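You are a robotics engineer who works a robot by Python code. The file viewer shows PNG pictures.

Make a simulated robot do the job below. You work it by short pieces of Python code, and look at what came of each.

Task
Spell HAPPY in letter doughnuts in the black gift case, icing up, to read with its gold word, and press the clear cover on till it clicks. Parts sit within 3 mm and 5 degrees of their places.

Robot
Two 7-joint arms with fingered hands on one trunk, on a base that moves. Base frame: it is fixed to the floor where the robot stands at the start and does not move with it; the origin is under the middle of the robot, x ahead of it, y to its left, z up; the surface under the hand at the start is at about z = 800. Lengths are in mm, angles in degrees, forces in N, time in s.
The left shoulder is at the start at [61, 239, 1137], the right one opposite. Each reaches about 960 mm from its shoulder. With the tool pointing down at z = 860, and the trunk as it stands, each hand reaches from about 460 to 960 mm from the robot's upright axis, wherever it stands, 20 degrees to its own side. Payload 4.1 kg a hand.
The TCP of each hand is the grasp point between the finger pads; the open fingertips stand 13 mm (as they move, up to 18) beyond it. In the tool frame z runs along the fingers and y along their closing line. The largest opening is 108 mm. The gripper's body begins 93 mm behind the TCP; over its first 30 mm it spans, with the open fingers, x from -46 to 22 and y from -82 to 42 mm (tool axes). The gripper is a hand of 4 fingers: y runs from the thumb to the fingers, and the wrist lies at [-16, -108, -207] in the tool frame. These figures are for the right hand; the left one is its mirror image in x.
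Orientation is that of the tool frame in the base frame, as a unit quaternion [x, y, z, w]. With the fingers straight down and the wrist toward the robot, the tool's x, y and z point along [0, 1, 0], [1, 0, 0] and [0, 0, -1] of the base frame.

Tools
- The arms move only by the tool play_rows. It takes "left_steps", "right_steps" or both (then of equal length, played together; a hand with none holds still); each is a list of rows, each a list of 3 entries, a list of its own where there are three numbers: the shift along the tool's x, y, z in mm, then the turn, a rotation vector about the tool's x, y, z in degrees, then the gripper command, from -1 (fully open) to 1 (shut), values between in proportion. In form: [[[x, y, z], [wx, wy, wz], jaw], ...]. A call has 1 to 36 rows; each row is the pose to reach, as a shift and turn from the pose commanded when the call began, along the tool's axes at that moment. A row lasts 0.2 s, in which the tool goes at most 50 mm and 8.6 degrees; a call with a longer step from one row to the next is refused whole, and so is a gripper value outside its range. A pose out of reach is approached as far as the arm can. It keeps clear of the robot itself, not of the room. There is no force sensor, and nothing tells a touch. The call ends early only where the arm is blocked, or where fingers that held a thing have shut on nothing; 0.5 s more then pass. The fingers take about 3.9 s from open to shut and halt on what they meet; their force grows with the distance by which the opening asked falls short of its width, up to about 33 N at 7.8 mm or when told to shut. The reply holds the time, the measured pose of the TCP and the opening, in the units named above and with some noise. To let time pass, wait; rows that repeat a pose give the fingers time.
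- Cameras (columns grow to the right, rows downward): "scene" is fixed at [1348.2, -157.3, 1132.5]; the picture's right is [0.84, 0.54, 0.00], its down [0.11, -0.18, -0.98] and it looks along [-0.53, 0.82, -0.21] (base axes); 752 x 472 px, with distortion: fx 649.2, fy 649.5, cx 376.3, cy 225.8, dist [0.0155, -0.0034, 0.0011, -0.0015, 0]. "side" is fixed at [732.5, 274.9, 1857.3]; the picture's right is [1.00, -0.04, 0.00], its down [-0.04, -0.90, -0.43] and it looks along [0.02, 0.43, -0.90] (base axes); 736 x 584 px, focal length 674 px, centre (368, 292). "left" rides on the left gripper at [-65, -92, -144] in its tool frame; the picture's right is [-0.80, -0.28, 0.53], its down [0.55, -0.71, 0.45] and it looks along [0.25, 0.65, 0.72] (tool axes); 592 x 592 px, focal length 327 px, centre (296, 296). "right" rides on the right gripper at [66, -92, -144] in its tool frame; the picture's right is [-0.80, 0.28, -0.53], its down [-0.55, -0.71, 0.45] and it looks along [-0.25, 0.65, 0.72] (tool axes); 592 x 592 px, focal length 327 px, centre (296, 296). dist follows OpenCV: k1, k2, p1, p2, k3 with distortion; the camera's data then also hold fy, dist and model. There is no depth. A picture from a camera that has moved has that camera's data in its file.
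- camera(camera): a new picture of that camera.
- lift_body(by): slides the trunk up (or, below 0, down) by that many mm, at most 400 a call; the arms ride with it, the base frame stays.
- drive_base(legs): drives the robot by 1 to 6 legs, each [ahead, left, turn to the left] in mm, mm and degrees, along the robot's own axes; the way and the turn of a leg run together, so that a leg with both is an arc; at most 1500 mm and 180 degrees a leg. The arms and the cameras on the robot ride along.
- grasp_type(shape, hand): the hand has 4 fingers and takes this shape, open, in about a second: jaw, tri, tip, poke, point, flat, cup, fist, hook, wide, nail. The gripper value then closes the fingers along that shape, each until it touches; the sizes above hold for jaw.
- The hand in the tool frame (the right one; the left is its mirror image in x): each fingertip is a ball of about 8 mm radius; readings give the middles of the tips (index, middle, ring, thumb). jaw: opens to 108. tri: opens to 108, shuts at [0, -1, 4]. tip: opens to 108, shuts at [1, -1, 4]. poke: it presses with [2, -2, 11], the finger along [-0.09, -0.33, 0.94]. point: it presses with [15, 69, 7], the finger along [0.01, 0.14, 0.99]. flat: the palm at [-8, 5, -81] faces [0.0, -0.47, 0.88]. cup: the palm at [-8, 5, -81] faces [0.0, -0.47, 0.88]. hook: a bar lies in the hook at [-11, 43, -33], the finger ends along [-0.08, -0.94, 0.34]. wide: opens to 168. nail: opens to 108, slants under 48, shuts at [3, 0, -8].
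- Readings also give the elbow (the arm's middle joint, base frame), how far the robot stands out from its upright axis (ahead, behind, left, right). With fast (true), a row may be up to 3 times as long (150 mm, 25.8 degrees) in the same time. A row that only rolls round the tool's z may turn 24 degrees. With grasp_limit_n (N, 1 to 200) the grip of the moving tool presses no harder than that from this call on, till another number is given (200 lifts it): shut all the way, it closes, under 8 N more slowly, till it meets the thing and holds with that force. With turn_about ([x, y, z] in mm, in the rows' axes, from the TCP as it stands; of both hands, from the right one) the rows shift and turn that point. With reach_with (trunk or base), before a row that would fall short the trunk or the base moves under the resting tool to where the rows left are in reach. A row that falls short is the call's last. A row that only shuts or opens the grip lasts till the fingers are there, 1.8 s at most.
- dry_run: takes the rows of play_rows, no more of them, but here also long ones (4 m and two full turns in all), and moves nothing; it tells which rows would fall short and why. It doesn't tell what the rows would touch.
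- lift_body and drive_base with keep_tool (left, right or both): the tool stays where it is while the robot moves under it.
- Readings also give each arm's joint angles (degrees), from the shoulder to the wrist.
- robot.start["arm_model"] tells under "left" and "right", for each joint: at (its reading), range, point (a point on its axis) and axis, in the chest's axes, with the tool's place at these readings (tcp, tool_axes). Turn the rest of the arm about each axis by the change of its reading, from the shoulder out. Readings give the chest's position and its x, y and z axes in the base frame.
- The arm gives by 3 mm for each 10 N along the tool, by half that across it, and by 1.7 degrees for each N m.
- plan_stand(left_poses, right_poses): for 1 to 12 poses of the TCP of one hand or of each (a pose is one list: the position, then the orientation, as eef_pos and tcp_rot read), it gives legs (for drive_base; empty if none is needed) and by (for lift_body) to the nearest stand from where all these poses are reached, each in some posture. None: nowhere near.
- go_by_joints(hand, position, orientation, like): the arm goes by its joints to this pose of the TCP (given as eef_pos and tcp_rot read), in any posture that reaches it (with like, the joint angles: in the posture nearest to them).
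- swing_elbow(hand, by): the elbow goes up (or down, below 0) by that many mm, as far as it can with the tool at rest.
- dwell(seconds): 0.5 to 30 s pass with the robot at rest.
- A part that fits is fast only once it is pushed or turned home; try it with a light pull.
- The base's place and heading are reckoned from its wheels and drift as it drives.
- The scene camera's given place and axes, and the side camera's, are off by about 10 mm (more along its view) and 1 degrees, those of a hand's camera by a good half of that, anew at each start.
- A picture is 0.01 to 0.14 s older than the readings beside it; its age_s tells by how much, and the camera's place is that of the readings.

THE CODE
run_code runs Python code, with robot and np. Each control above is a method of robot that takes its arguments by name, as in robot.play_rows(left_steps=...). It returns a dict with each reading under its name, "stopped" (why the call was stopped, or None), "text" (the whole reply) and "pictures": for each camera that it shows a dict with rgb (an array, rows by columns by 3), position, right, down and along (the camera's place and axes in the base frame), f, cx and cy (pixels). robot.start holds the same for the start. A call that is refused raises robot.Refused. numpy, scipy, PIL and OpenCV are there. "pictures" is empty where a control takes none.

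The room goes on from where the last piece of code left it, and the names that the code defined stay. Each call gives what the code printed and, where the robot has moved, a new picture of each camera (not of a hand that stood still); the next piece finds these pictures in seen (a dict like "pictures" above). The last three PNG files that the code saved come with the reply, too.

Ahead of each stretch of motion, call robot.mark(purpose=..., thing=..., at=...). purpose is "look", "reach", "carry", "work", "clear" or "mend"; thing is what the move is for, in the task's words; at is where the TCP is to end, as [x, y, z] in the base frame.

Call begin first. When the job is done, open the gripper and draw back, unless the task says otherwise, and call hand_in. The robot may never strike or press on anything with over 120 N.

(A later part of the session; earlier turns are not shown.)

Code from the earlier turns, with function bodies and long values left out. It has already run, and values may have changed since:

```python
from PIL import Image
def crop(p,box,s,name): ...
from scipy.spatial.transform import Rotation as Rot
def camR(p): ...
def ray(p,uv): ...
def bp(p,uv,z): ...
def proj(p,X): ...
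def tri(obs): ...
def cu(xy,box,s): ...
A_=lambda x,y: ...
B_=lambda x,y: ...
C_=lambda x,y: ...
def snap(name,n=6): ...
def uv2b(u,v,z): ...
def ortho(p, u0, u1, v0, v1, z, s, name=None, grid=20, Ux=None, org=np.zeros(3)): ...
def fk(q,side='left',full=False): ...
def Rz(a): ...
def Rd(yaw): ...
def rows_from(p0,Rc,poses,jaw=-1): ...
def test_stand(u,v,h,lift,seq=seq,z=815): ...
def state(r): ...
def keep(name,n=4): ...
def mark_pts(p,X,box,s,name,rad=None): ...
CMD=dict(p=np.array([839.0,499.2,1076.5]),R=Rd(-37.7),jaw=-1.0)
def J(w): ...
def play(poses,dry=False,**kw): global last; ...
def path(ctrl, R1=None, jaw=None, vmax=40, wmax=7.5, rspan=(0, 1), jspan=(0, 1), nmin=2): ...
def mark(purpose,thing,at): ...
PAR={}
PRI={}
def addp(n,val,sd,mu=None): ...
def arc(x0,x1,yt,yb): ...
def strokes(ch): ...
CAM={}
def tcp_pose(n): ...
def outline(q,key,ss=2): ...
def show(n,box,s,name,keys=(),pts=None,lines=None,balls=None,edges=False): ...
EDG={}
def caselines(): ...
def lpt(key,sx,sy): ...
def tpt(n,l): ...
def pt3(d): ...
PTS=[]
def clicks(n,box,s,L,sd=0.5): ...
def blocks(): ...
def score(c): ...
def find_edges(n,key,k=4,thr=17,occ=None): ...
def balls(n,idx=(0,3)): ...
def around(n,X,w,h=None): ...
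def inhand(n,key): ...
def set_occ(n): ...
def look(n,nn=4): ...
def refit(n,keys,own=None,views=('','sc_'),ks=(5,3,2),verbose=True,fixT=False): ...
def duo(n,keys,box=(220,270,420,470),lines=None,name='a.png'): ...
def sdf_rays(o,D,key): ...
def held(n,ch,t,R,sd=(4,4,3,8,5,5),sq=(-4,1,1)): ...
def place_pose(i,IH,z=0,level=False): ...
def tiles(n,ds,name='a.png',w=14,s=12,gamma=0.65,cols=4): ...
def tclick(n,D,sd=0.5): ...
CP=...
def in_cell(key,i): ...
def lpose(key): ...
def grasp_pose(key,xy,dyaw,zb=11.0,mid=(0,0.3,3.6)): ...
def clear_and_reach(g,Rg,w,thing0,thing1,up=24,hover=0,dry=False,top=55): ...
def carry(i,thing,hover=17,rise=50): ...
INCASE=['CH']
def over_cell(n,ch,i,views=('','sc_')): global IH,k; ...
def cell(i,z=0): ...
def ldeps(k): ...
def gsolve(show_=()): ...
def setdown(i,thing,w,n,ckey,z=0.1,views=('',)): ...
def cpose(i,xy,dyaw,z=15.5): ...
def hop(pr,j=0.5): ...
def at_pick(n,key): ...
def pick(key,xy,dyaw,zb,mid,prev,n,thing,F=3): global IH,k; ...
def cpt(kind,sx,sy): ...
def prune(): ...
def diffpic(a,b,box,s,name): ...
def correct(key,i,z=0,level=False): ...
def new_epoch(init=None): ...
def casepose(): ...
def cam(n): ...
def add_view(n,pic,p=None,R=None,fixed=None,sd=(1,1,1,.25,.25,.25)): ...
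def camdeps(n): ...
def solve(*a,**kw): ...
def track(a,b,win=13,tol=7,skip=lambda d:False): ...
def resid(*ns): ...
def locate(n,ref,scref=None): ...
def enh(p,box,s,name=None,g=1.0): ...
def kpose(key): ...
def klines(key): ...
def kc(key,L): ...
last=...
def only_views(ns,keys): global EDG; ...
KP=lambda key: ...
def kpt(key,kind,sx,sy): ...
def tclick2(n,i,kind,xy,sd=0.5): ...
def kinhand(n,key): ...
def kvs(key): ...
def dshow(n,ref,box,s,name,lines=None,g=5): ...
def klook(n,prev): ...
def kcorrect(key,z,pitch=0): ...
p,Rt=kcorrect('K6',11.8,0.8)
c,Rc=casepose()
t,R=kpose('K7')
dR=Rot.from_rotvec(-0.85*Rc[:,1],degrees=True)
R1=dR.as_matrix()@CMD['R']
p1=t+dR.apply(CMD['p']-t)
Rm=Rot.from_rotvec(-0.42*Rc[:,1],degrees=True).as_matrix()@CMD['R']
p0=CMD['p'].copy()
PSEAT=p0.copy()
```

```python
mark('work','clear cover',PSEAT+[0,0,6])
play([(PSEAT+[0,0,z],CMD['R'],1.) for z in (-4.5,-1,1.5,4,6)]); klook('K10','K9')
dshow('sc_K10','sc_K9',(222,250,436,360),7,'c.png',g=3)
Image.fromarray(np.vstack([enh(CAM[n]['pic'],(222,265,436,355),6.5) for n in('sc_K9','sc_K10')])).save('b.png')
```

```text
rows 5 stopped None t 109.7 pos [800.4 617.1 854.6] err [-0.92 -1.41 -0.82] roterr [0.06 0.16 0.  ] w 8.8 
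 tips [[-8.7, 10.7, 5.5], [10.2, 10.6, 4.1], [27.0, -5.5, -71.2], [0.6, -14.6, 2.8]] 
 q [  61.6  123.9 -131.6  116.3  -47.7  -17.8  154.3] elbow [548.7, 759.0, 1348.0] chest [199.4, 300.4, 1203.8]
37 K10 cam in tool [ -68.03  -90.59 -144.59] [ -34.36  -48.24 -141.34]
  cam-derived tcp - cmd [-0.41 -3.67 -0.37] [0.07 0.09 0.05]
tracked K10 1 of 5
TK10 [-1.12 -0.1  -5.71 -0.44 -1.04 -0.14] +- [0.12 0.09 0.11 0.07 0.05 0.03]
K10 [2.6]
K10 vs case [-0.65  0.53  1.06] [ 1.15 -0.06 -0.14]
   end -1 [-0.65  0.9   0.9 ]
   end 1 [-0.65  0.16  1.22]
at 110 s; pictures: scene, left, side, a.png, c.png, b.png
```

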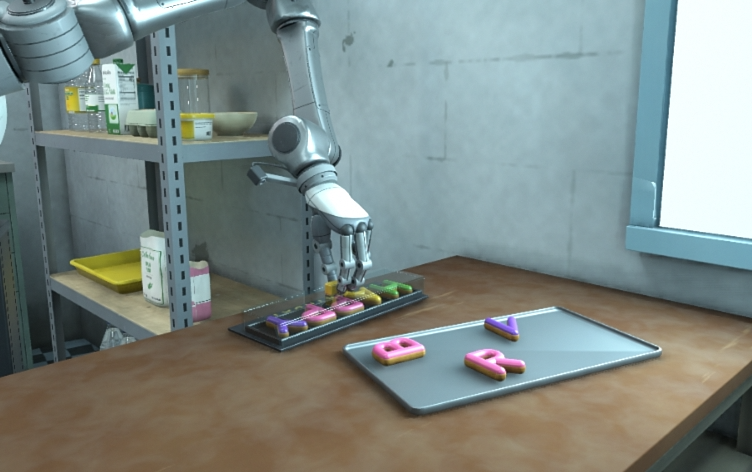

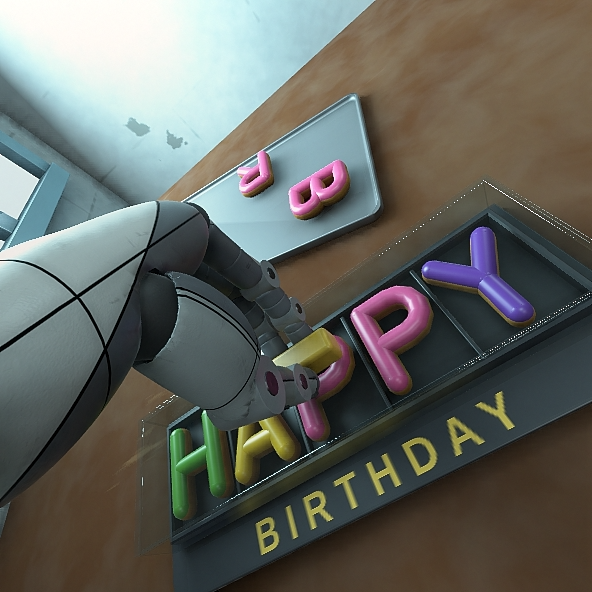

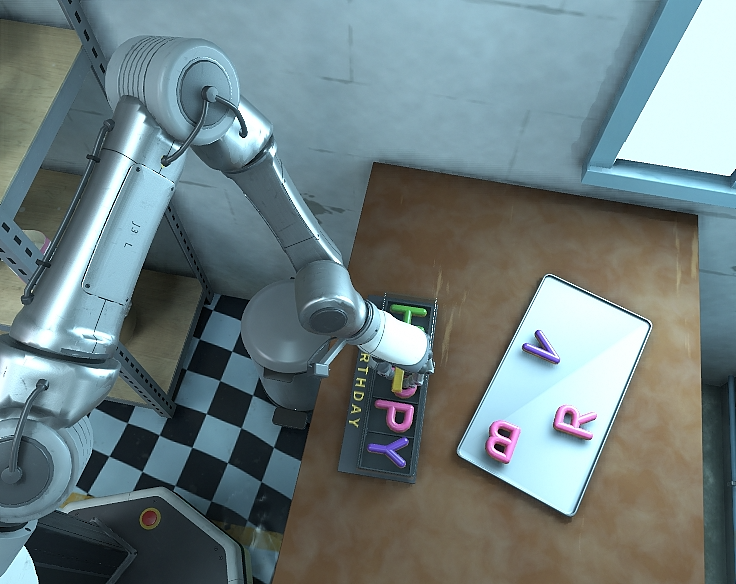

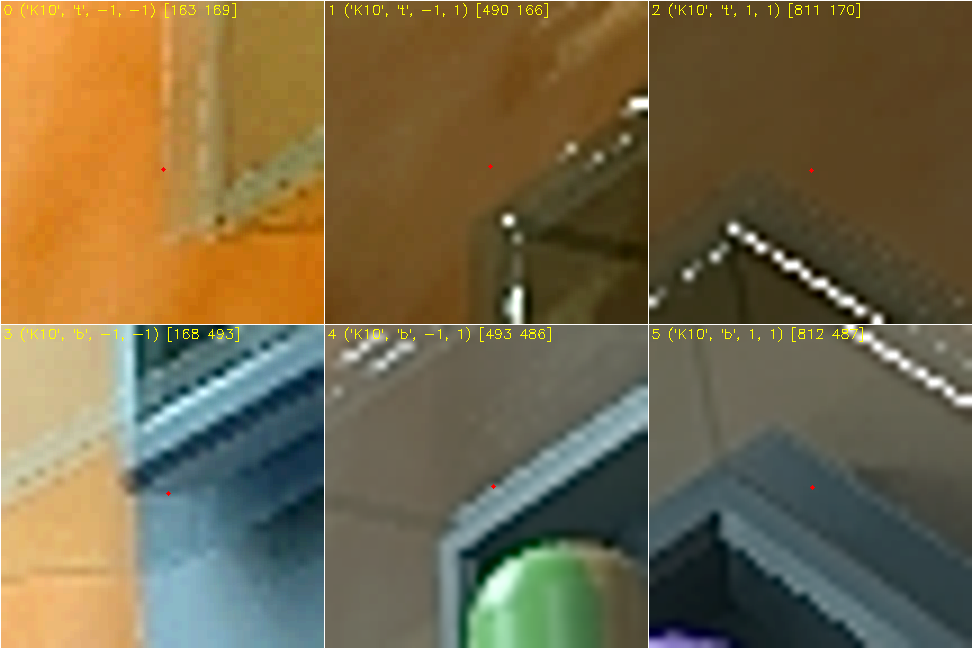

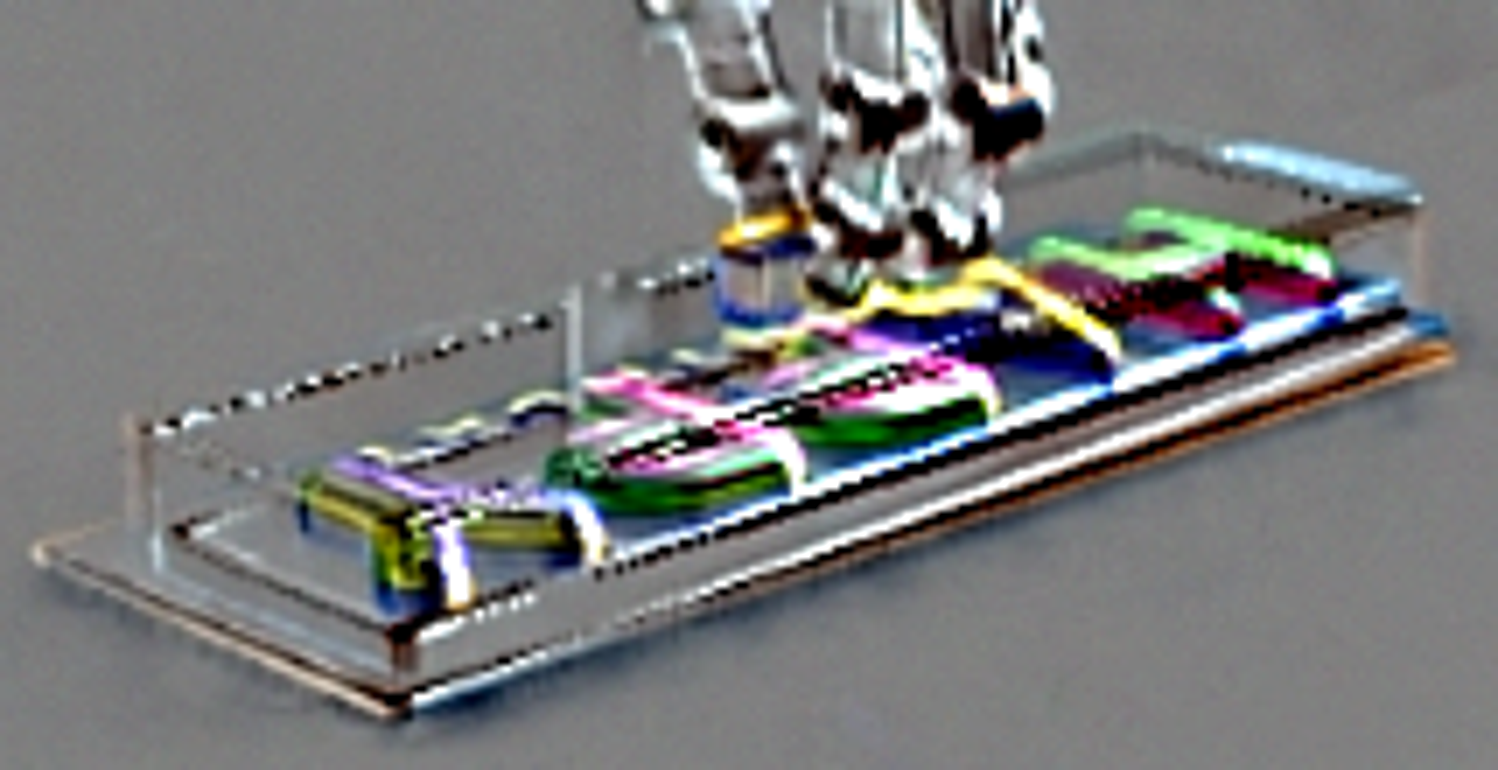

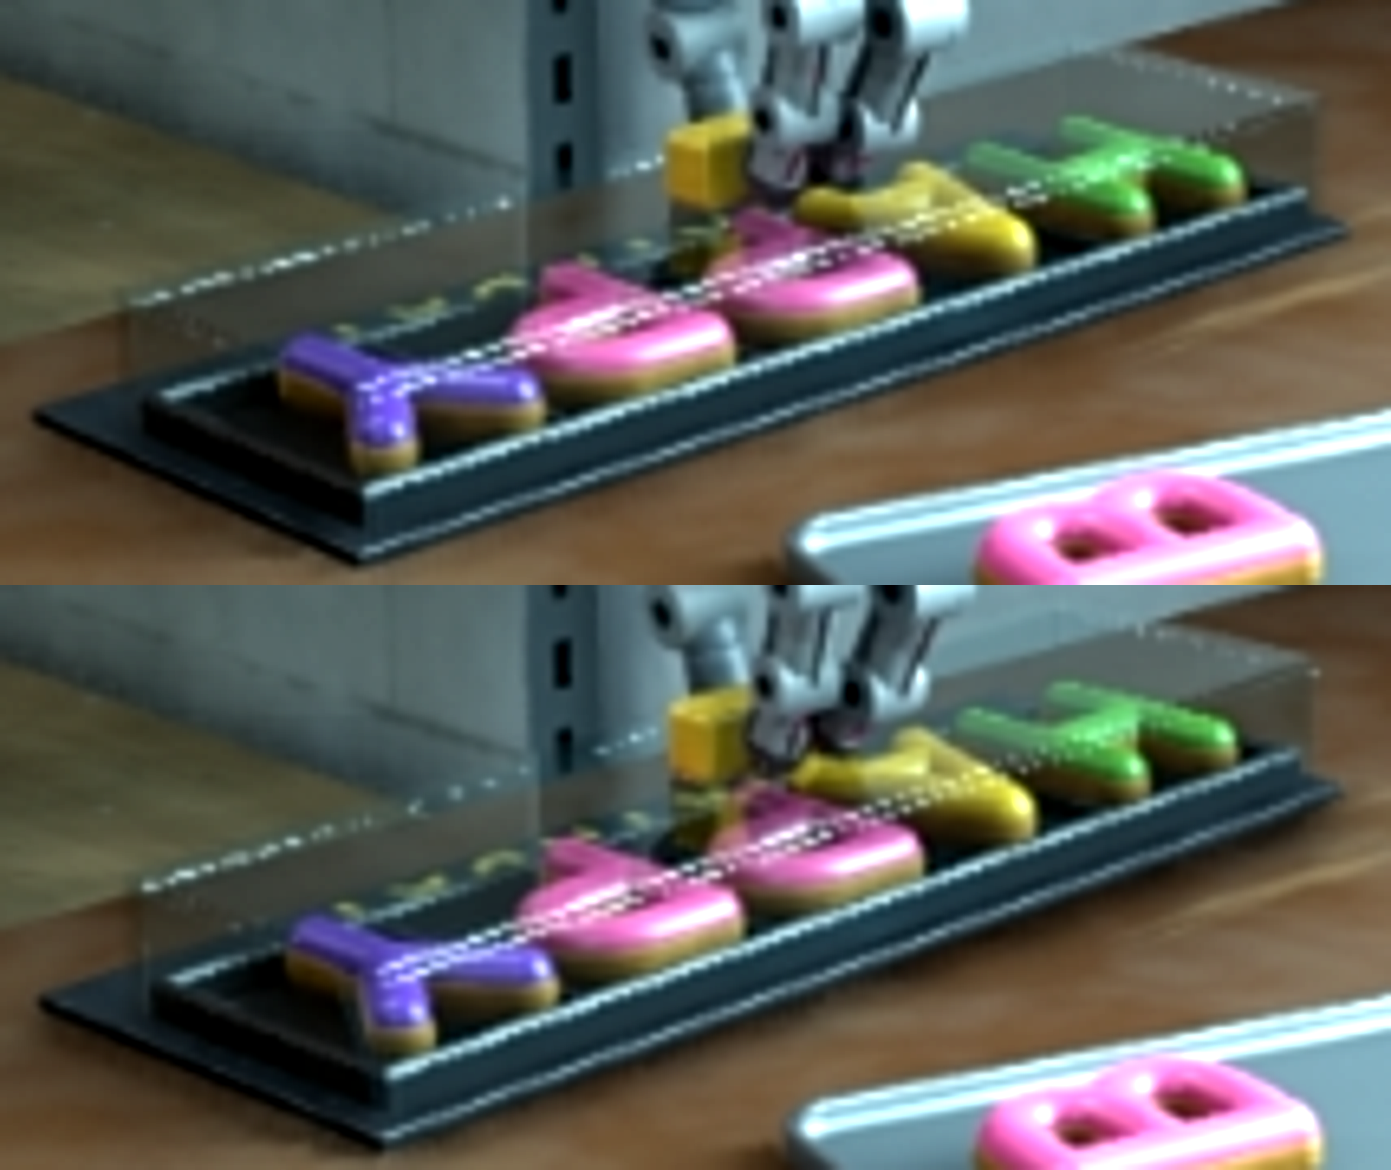

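```python
for e in [e for e in EDG if e[0] in('K10','K9','K8')]: EDG.pop(e)
PTS[:]=[x for x in PTS if x[0] not in('K10','K9','K8')]
mark('work','clear cover',PSEAT-[0,0,1.5])
play([(PSEAT+[0,0,z],CMD['R'],1.) for z in (4,1.8,0,-1.5)])
pe=PSEAT+[15,70,130]; mark('clear','clear cover',pe)
play([(PSEAT-[0,0,0.3],CMD['R'],J(20)),(PSEAT-[0,0,0.3],CMD['R'],J(40))])
if state(last)['w']>28:
    ps=path([PSEAT+[0,0,60],PSEAT+[0,0,110],pe],jaw=-1.,jspan=(0.15,1),vmax=18)
    if 'every row' in play(ps,dry=True)['text']: play(ps)
new_epoch([3.2,0.8,1.8]); look('E',8)
show('E',(100,130,592,592),2.8,'a.png',INCASE,lines=caselines()); tiles('E',CP,'b.png'); enh(CAM['sc_E']['pic'],(222,265,436,360),7,'c.png');
```

```text
rows 4 stopped None t 111.0 pos [800.8 616.8 850.6] err [-0.52 -1.71  2.68] roterr [0.13 0.07 0.07] w 8.1 
 tips [[-11.5, 10.7, 3.5], [8.3, 9.8, 3.1], [27.0, -5.5, -71.2], [-0.3, -15.9, 3.1]] 
 q [  62.3  123.2 -132.7  115.6  -48.8  -18.3  155.6] elbow [558.3, 759.7, 1345.2] chest [197.7, 299.4, 1205.0]
rows 2 stopped None t 112.8 pos [800.4 617.6 850.2] err [-0.92 -0.91  1.08] roterr [-0.02  0.25  0.07] w 45.6 
 tips [[-10.4, 27.2, 4.0], [9.4, 26.8, 4.5], [27.1, -7.1, -60.3], [3.3, -36.0, 2.1]] 
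 q [  62.3  123.2 -132.7  115.6  -48.8  -18.1  155.5] elbow [554.5, 760.0, 1345.7] chest [198.2, 299.4, 1204.9]
12 rows: every row is in reach
rows 12 stopped None t 115.7 pos [815.  688.4 979.6] err [-1.32 -0.11  0.18] roterr [0.13 0.07 0.07] w 98.0 
 tips [[-8.6, 56.4, 4.6], [8.6, 56.1, 4.5], [27.1, -7.1, -60.3], [6.5, -56.7, 2.9]] 
 q [  63.7  142.8 -118.4  112.6  -35.9    8.7  138.3] elbow [438.9, 774.8, 1385.9] chest [197.9, 299.8, 1204.9]
38 E cam in tool [ -67.14  -92.32 -145.83] [ -34.22  -48.06 -141.28]
  cam-derived tcp - cmd [-2.61 -1.26  1.56] [0.16 0.15 0.01]
at 116 s; pictures: scene, left, side, a.png, b.png, c.png
```

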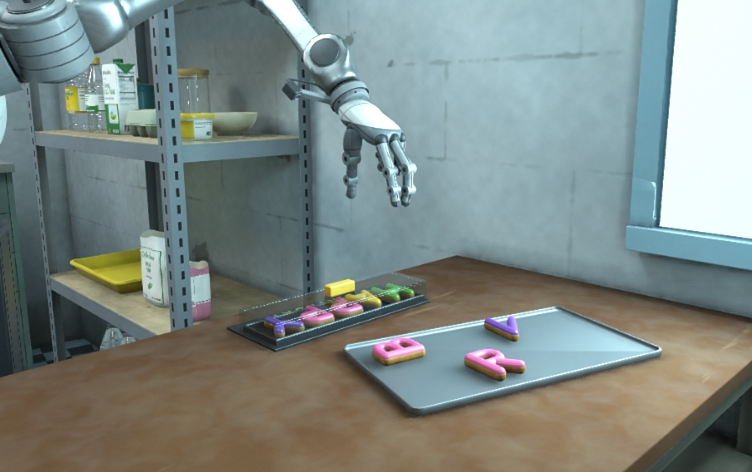

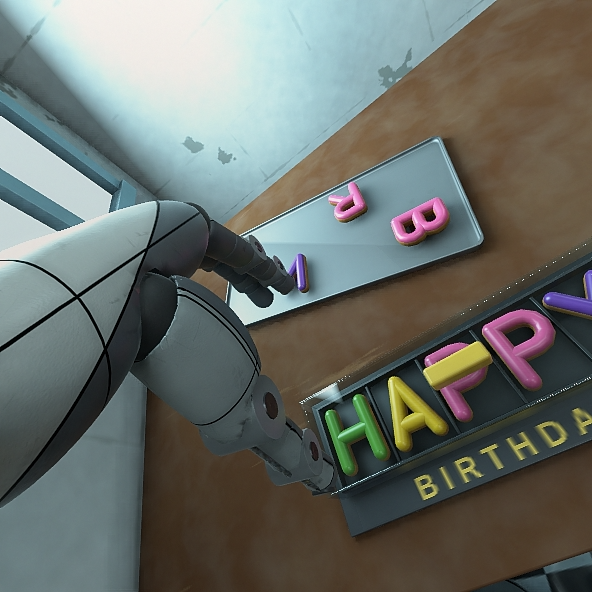

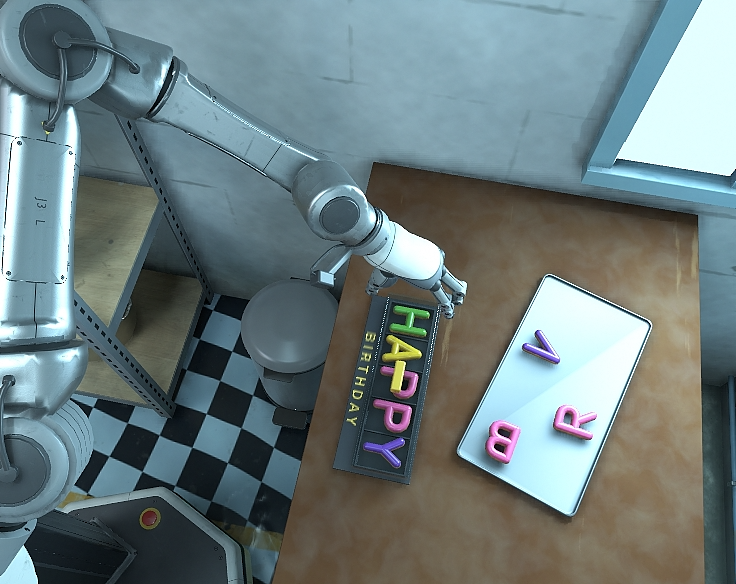

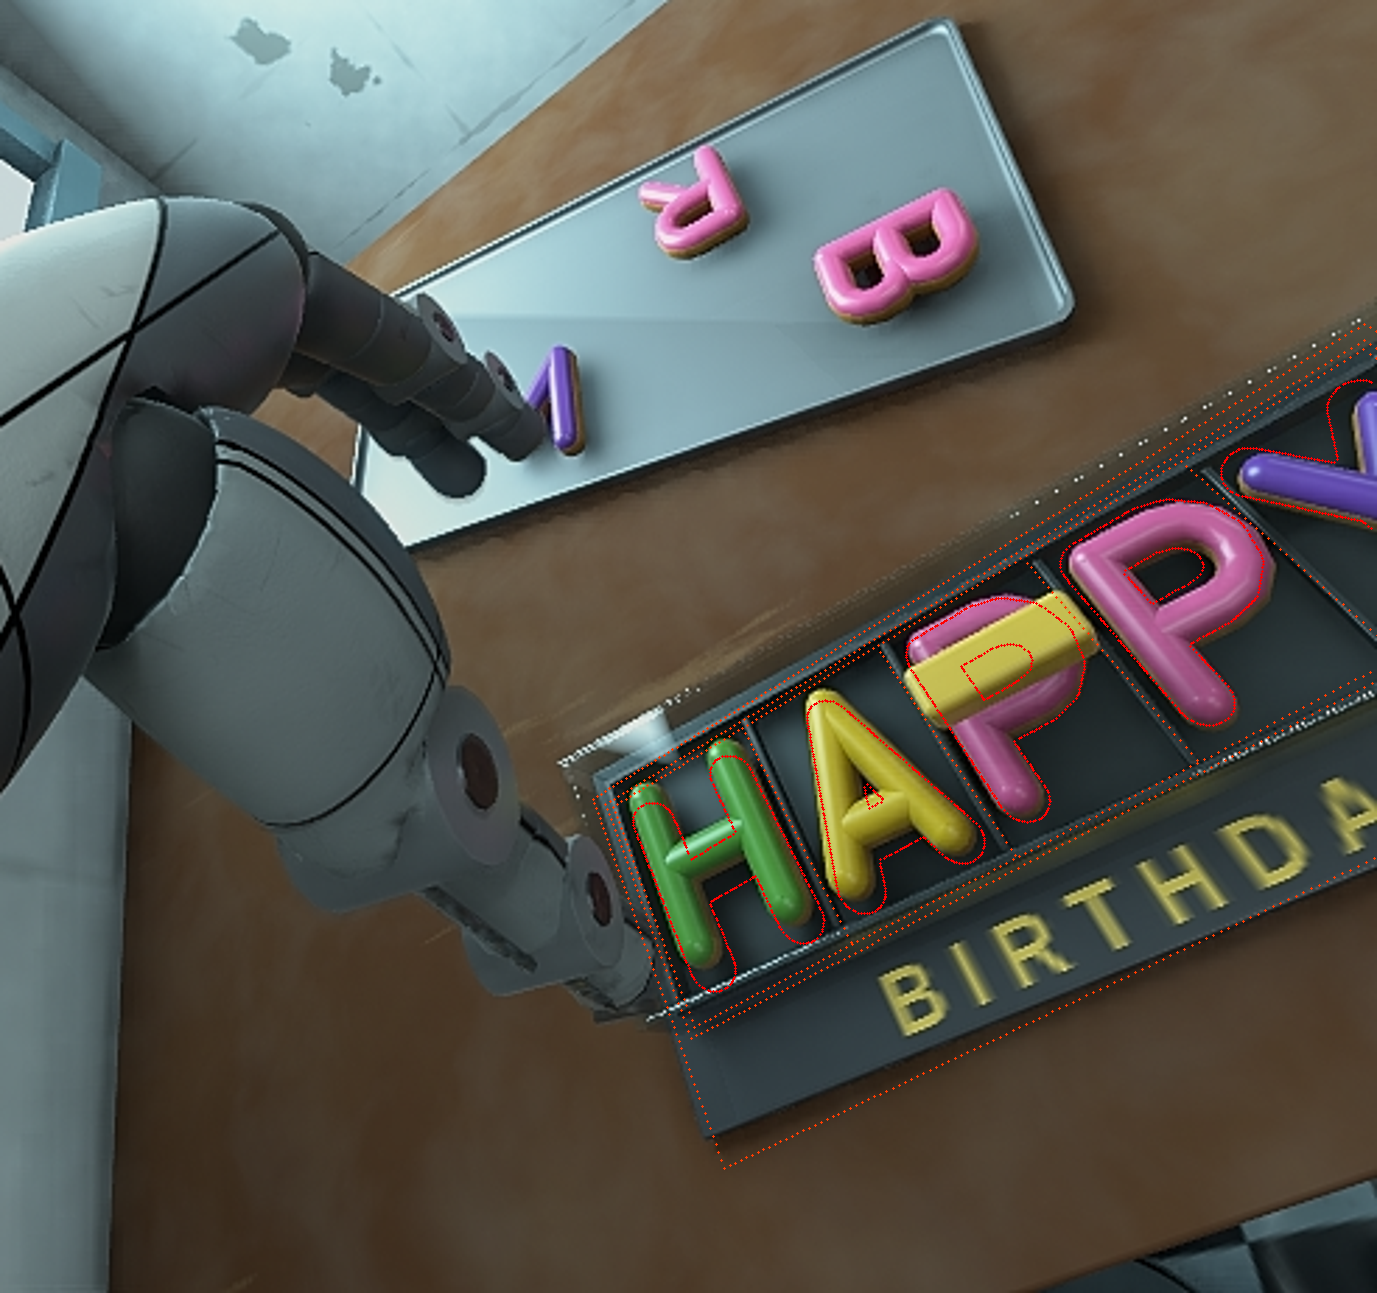

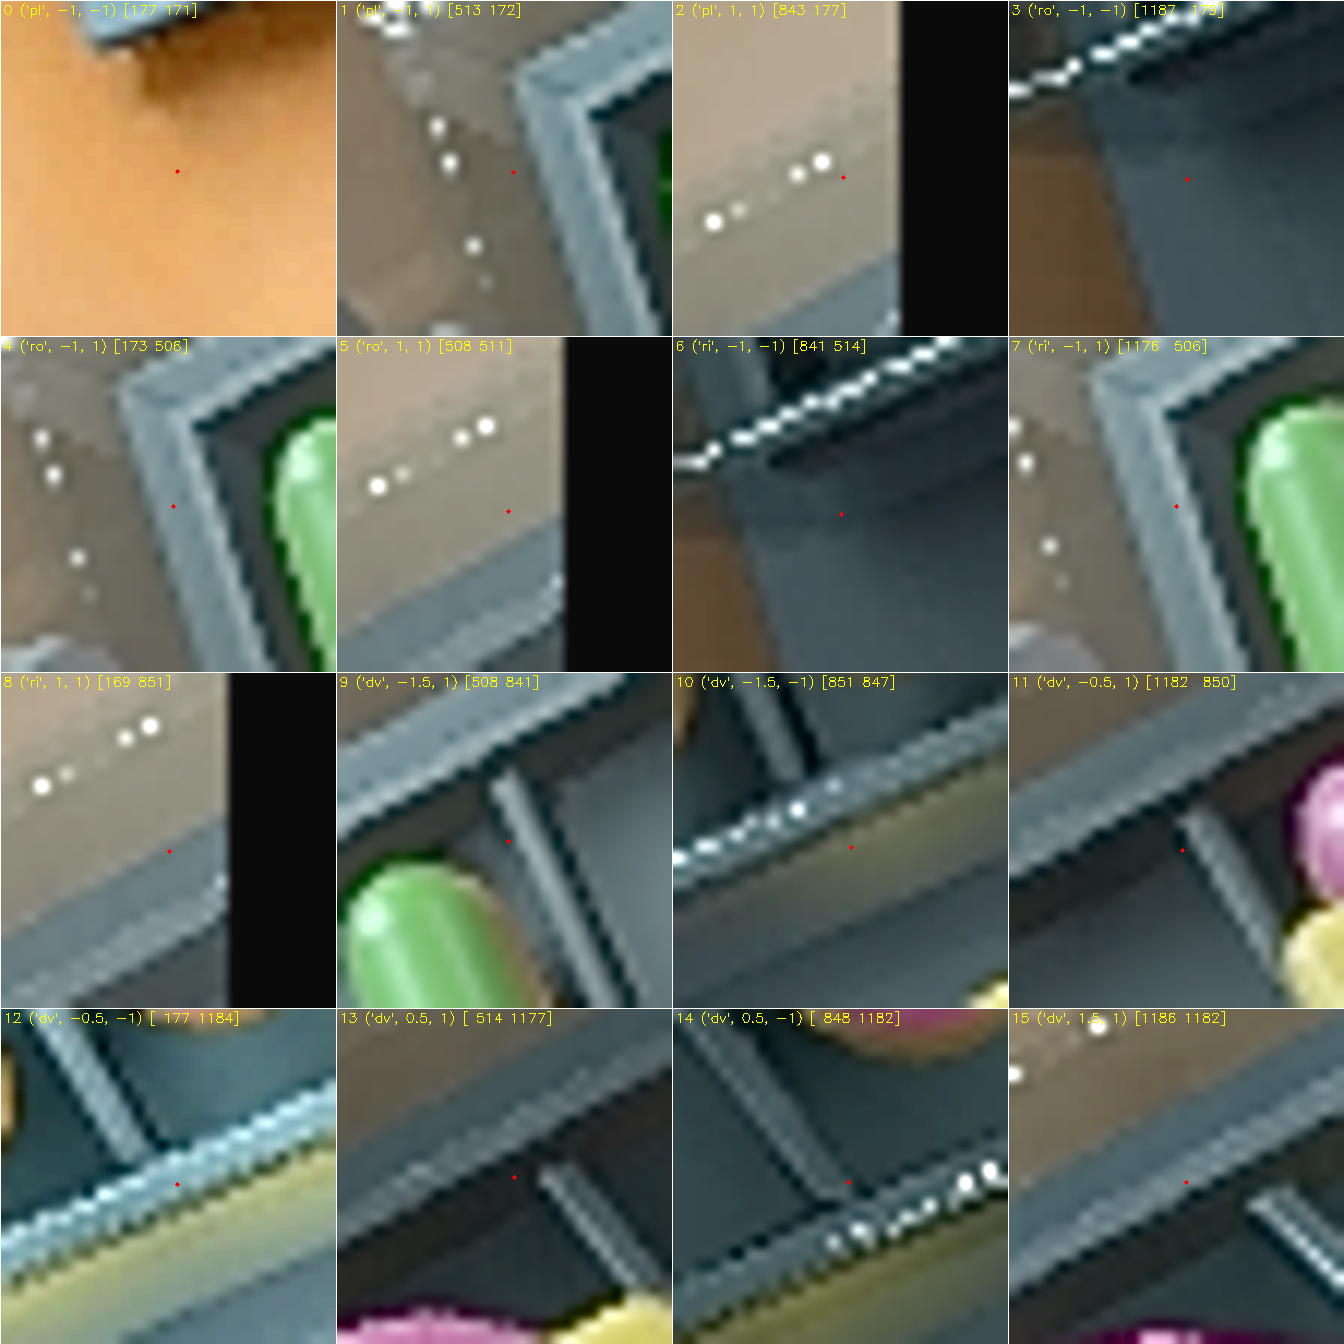

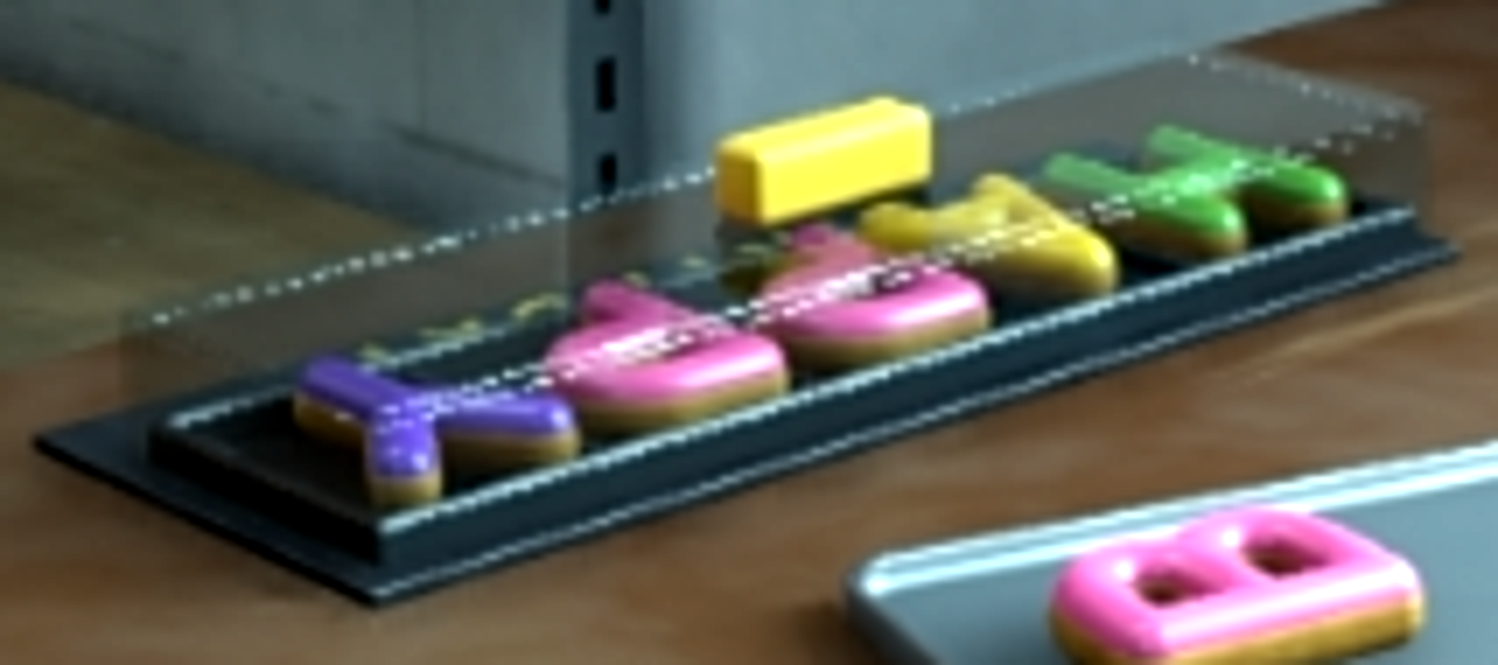

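```python
import inspect
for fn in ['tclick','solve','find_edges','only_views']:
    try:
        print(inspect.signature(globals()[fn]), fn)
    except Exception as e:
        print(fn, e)
print(INCASE)
from PIL import Image
r1=robot.camera(camera='side'); r2=robot.camera(camera='left'); r3=robot.camera(camera='scene')
for nm,r in (('side',r1),('left',r2),('scene',r3)):
    im=Image.fromarray(r['pictures'][nm]['rgb'])
    im=im.resize((im.width*2,im.height*2),Image.LANCZOS)
    im.save(f'/tmp/final_{nm}.png')
print(r1['text'][:1500])
```

```text
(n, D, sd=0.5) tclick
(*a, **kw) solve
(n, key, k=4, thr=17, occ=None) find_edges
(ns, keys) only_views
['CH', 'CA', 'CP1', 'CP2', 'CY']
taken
at 116 s; pictures: final_side.png, final_left.png, final_scene.png
```

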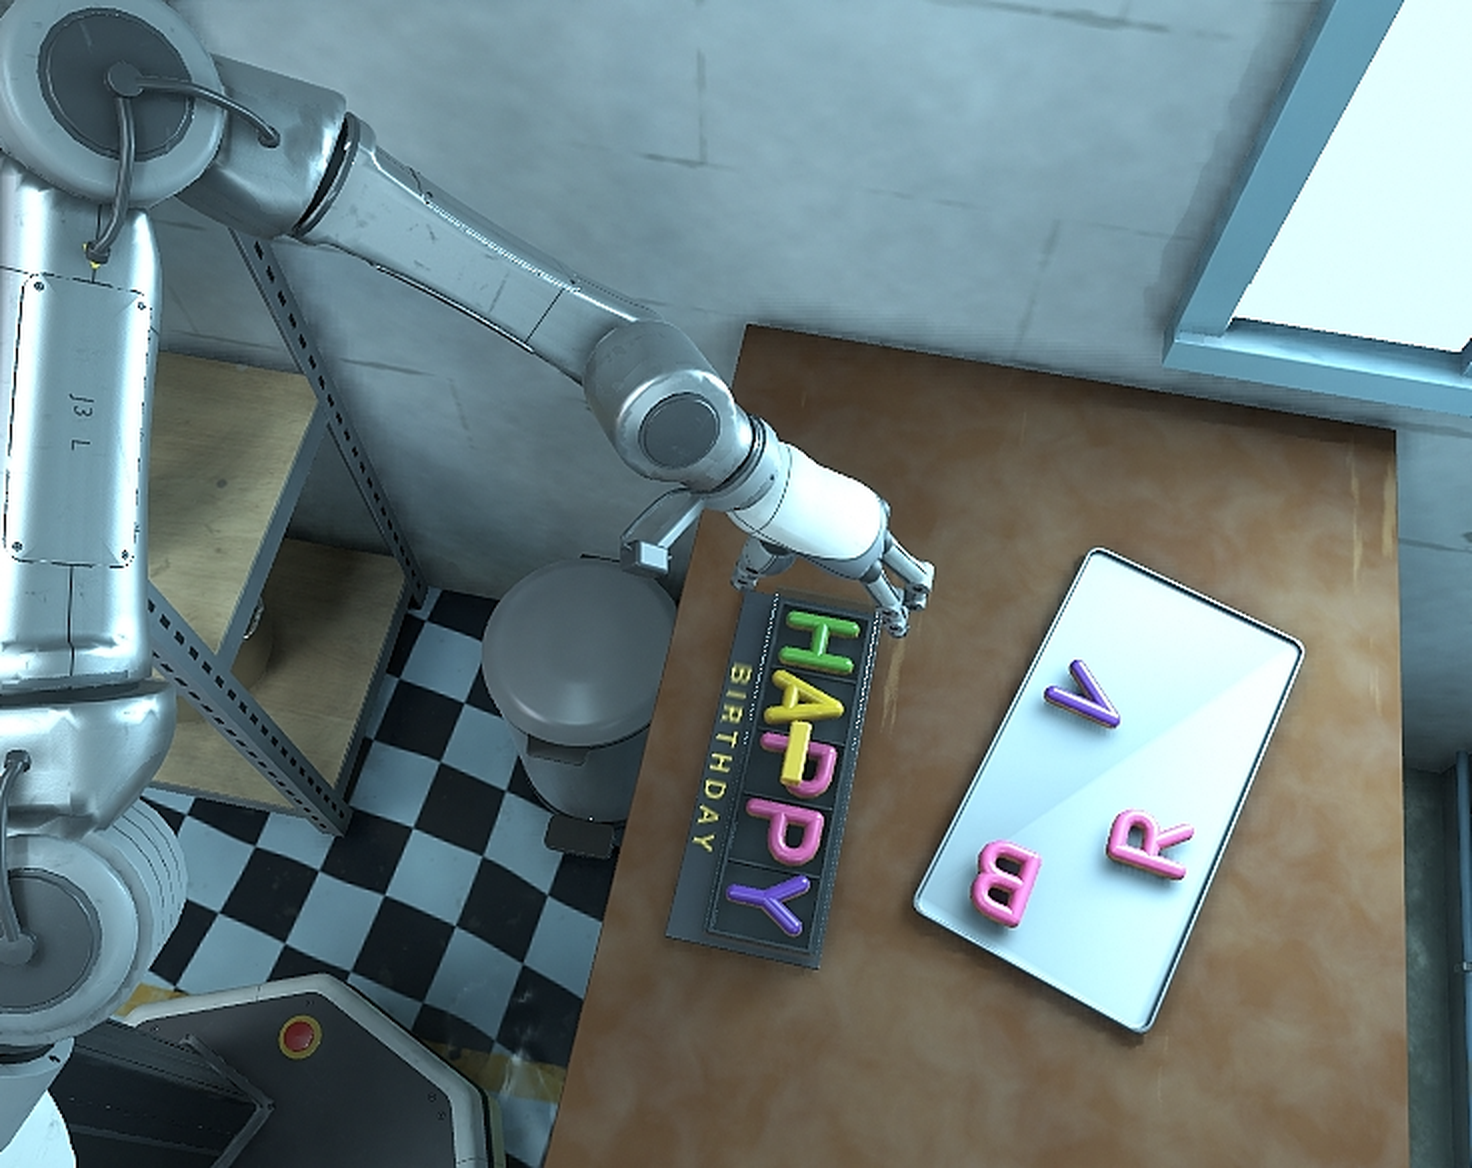

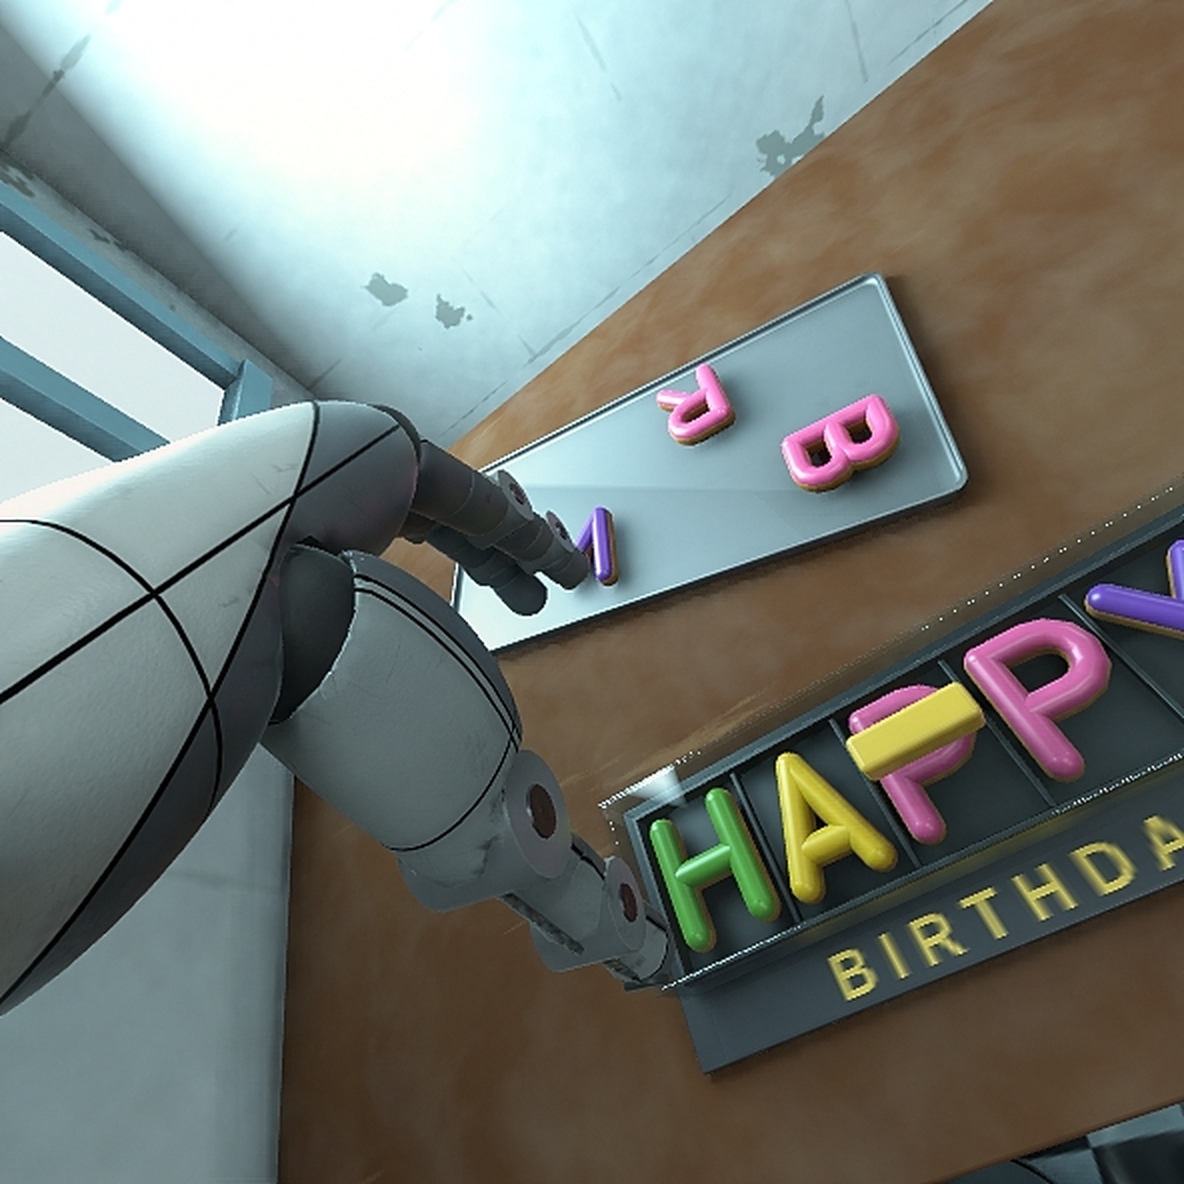

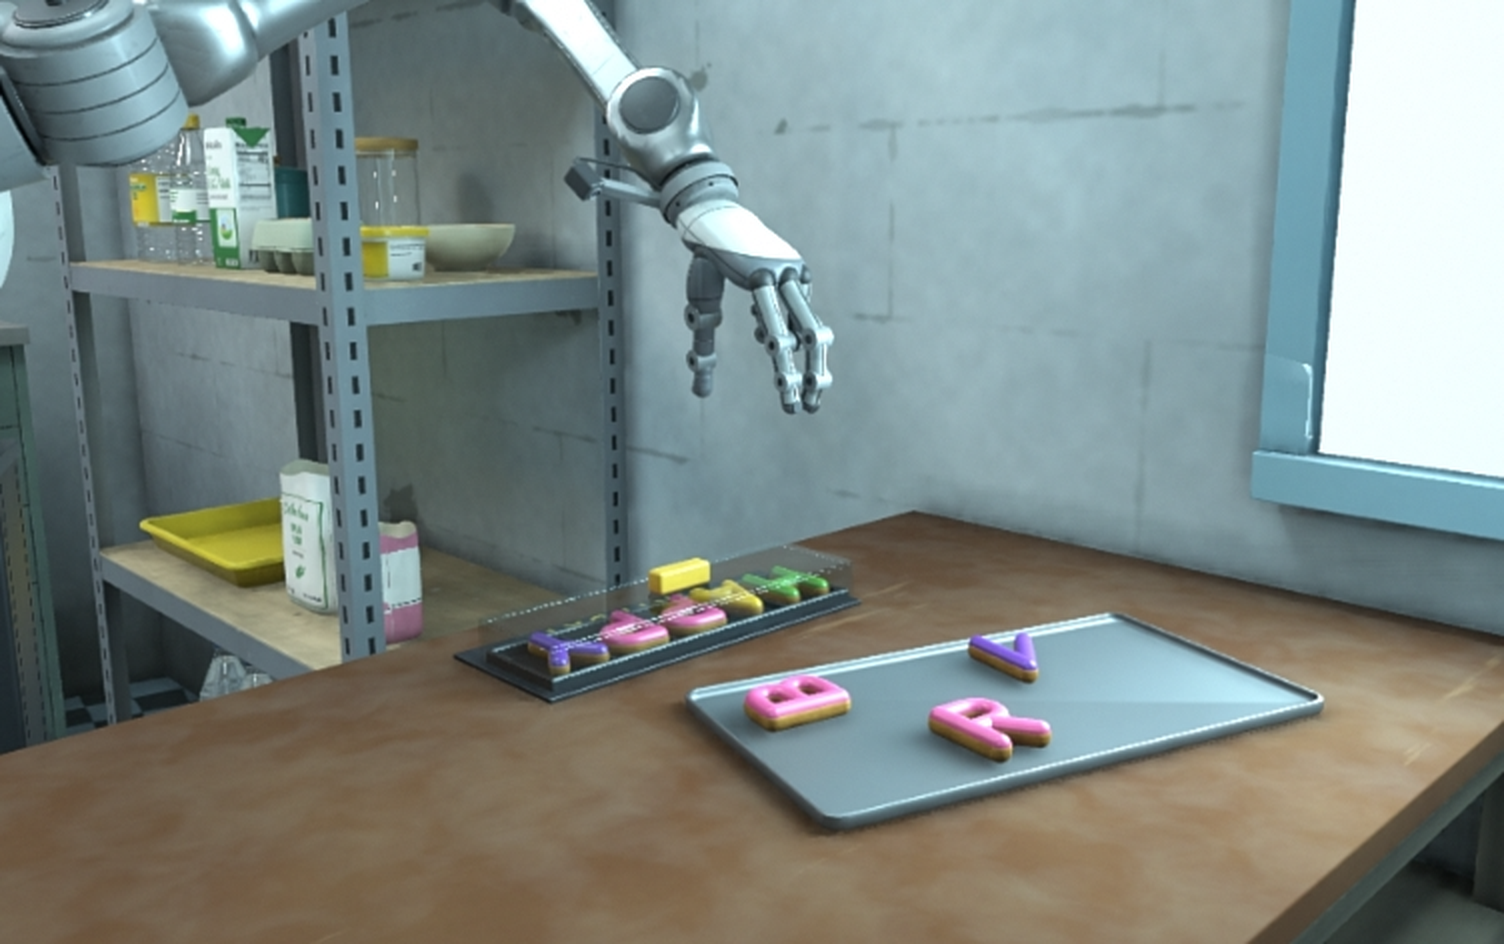

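```python
import traceback
try:
    tclick('E',{0:(98,45),1:(512,76),7:(1163,416),9:(503,778),11:(1190,816),13:(550,1166),15:(1262,1195)},0.4)
    PAR['dcase3'][:]=[4,0,-1]
    print(solve(['TE','dcase3']))
    print('dcase3',PAR['dcase3'],'TE',PAR['TE'])
    for n in ['E','sd_E']:
        for k in INCASE:
            r=find_edges(n,k)
            print(n,k, r if np.isscalar(r) or r is None else len(r))
    only_views(['E','sd_E'],INCASE)
except Exception:
    traceback.print_exc()
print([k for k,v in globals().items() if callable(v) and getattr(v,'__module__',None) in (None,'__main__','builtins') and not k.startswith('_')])
```

```text
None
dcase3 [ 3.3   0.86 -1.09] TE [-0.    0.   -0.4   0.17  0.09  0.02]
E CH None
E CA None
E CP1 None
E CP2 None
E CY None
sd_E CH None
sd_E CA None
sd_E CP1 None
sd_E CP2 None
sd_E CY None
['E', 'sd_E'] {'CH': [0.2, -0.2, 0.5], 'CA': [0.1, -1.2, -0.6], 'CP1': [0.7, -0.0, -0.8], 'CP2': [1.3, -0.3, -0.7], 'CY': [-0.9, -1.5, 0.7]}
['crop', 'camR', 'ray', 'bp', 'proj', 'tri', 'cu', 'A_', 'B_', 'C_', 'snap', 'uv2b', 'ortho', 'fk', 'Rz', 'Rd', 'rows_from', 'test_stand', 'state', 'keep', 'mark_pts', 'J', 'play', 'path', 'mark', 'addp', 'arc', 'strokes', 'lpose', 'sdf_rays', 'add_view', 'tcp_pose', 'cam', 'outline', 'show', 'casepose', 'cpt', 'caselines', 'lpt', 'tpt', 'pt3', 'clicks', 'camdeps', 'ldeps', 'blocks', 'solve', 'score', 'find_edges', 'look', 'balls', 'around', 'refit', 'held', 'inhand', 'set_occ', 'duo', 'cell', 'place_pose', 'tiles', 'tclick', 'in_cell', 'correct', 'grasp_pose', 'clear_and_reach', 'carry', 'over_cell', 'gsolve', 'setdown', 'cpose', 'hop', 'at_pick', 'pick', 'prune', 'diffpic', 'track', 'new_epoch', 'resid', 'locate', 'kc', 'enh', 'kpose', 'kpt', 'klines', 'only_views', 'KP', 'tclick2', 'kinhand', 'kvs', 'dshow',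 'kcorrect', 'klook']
at 116 s; pictures: none, as the robot has not moved
```

Request:
hand_in()

```text
Handed in.
```

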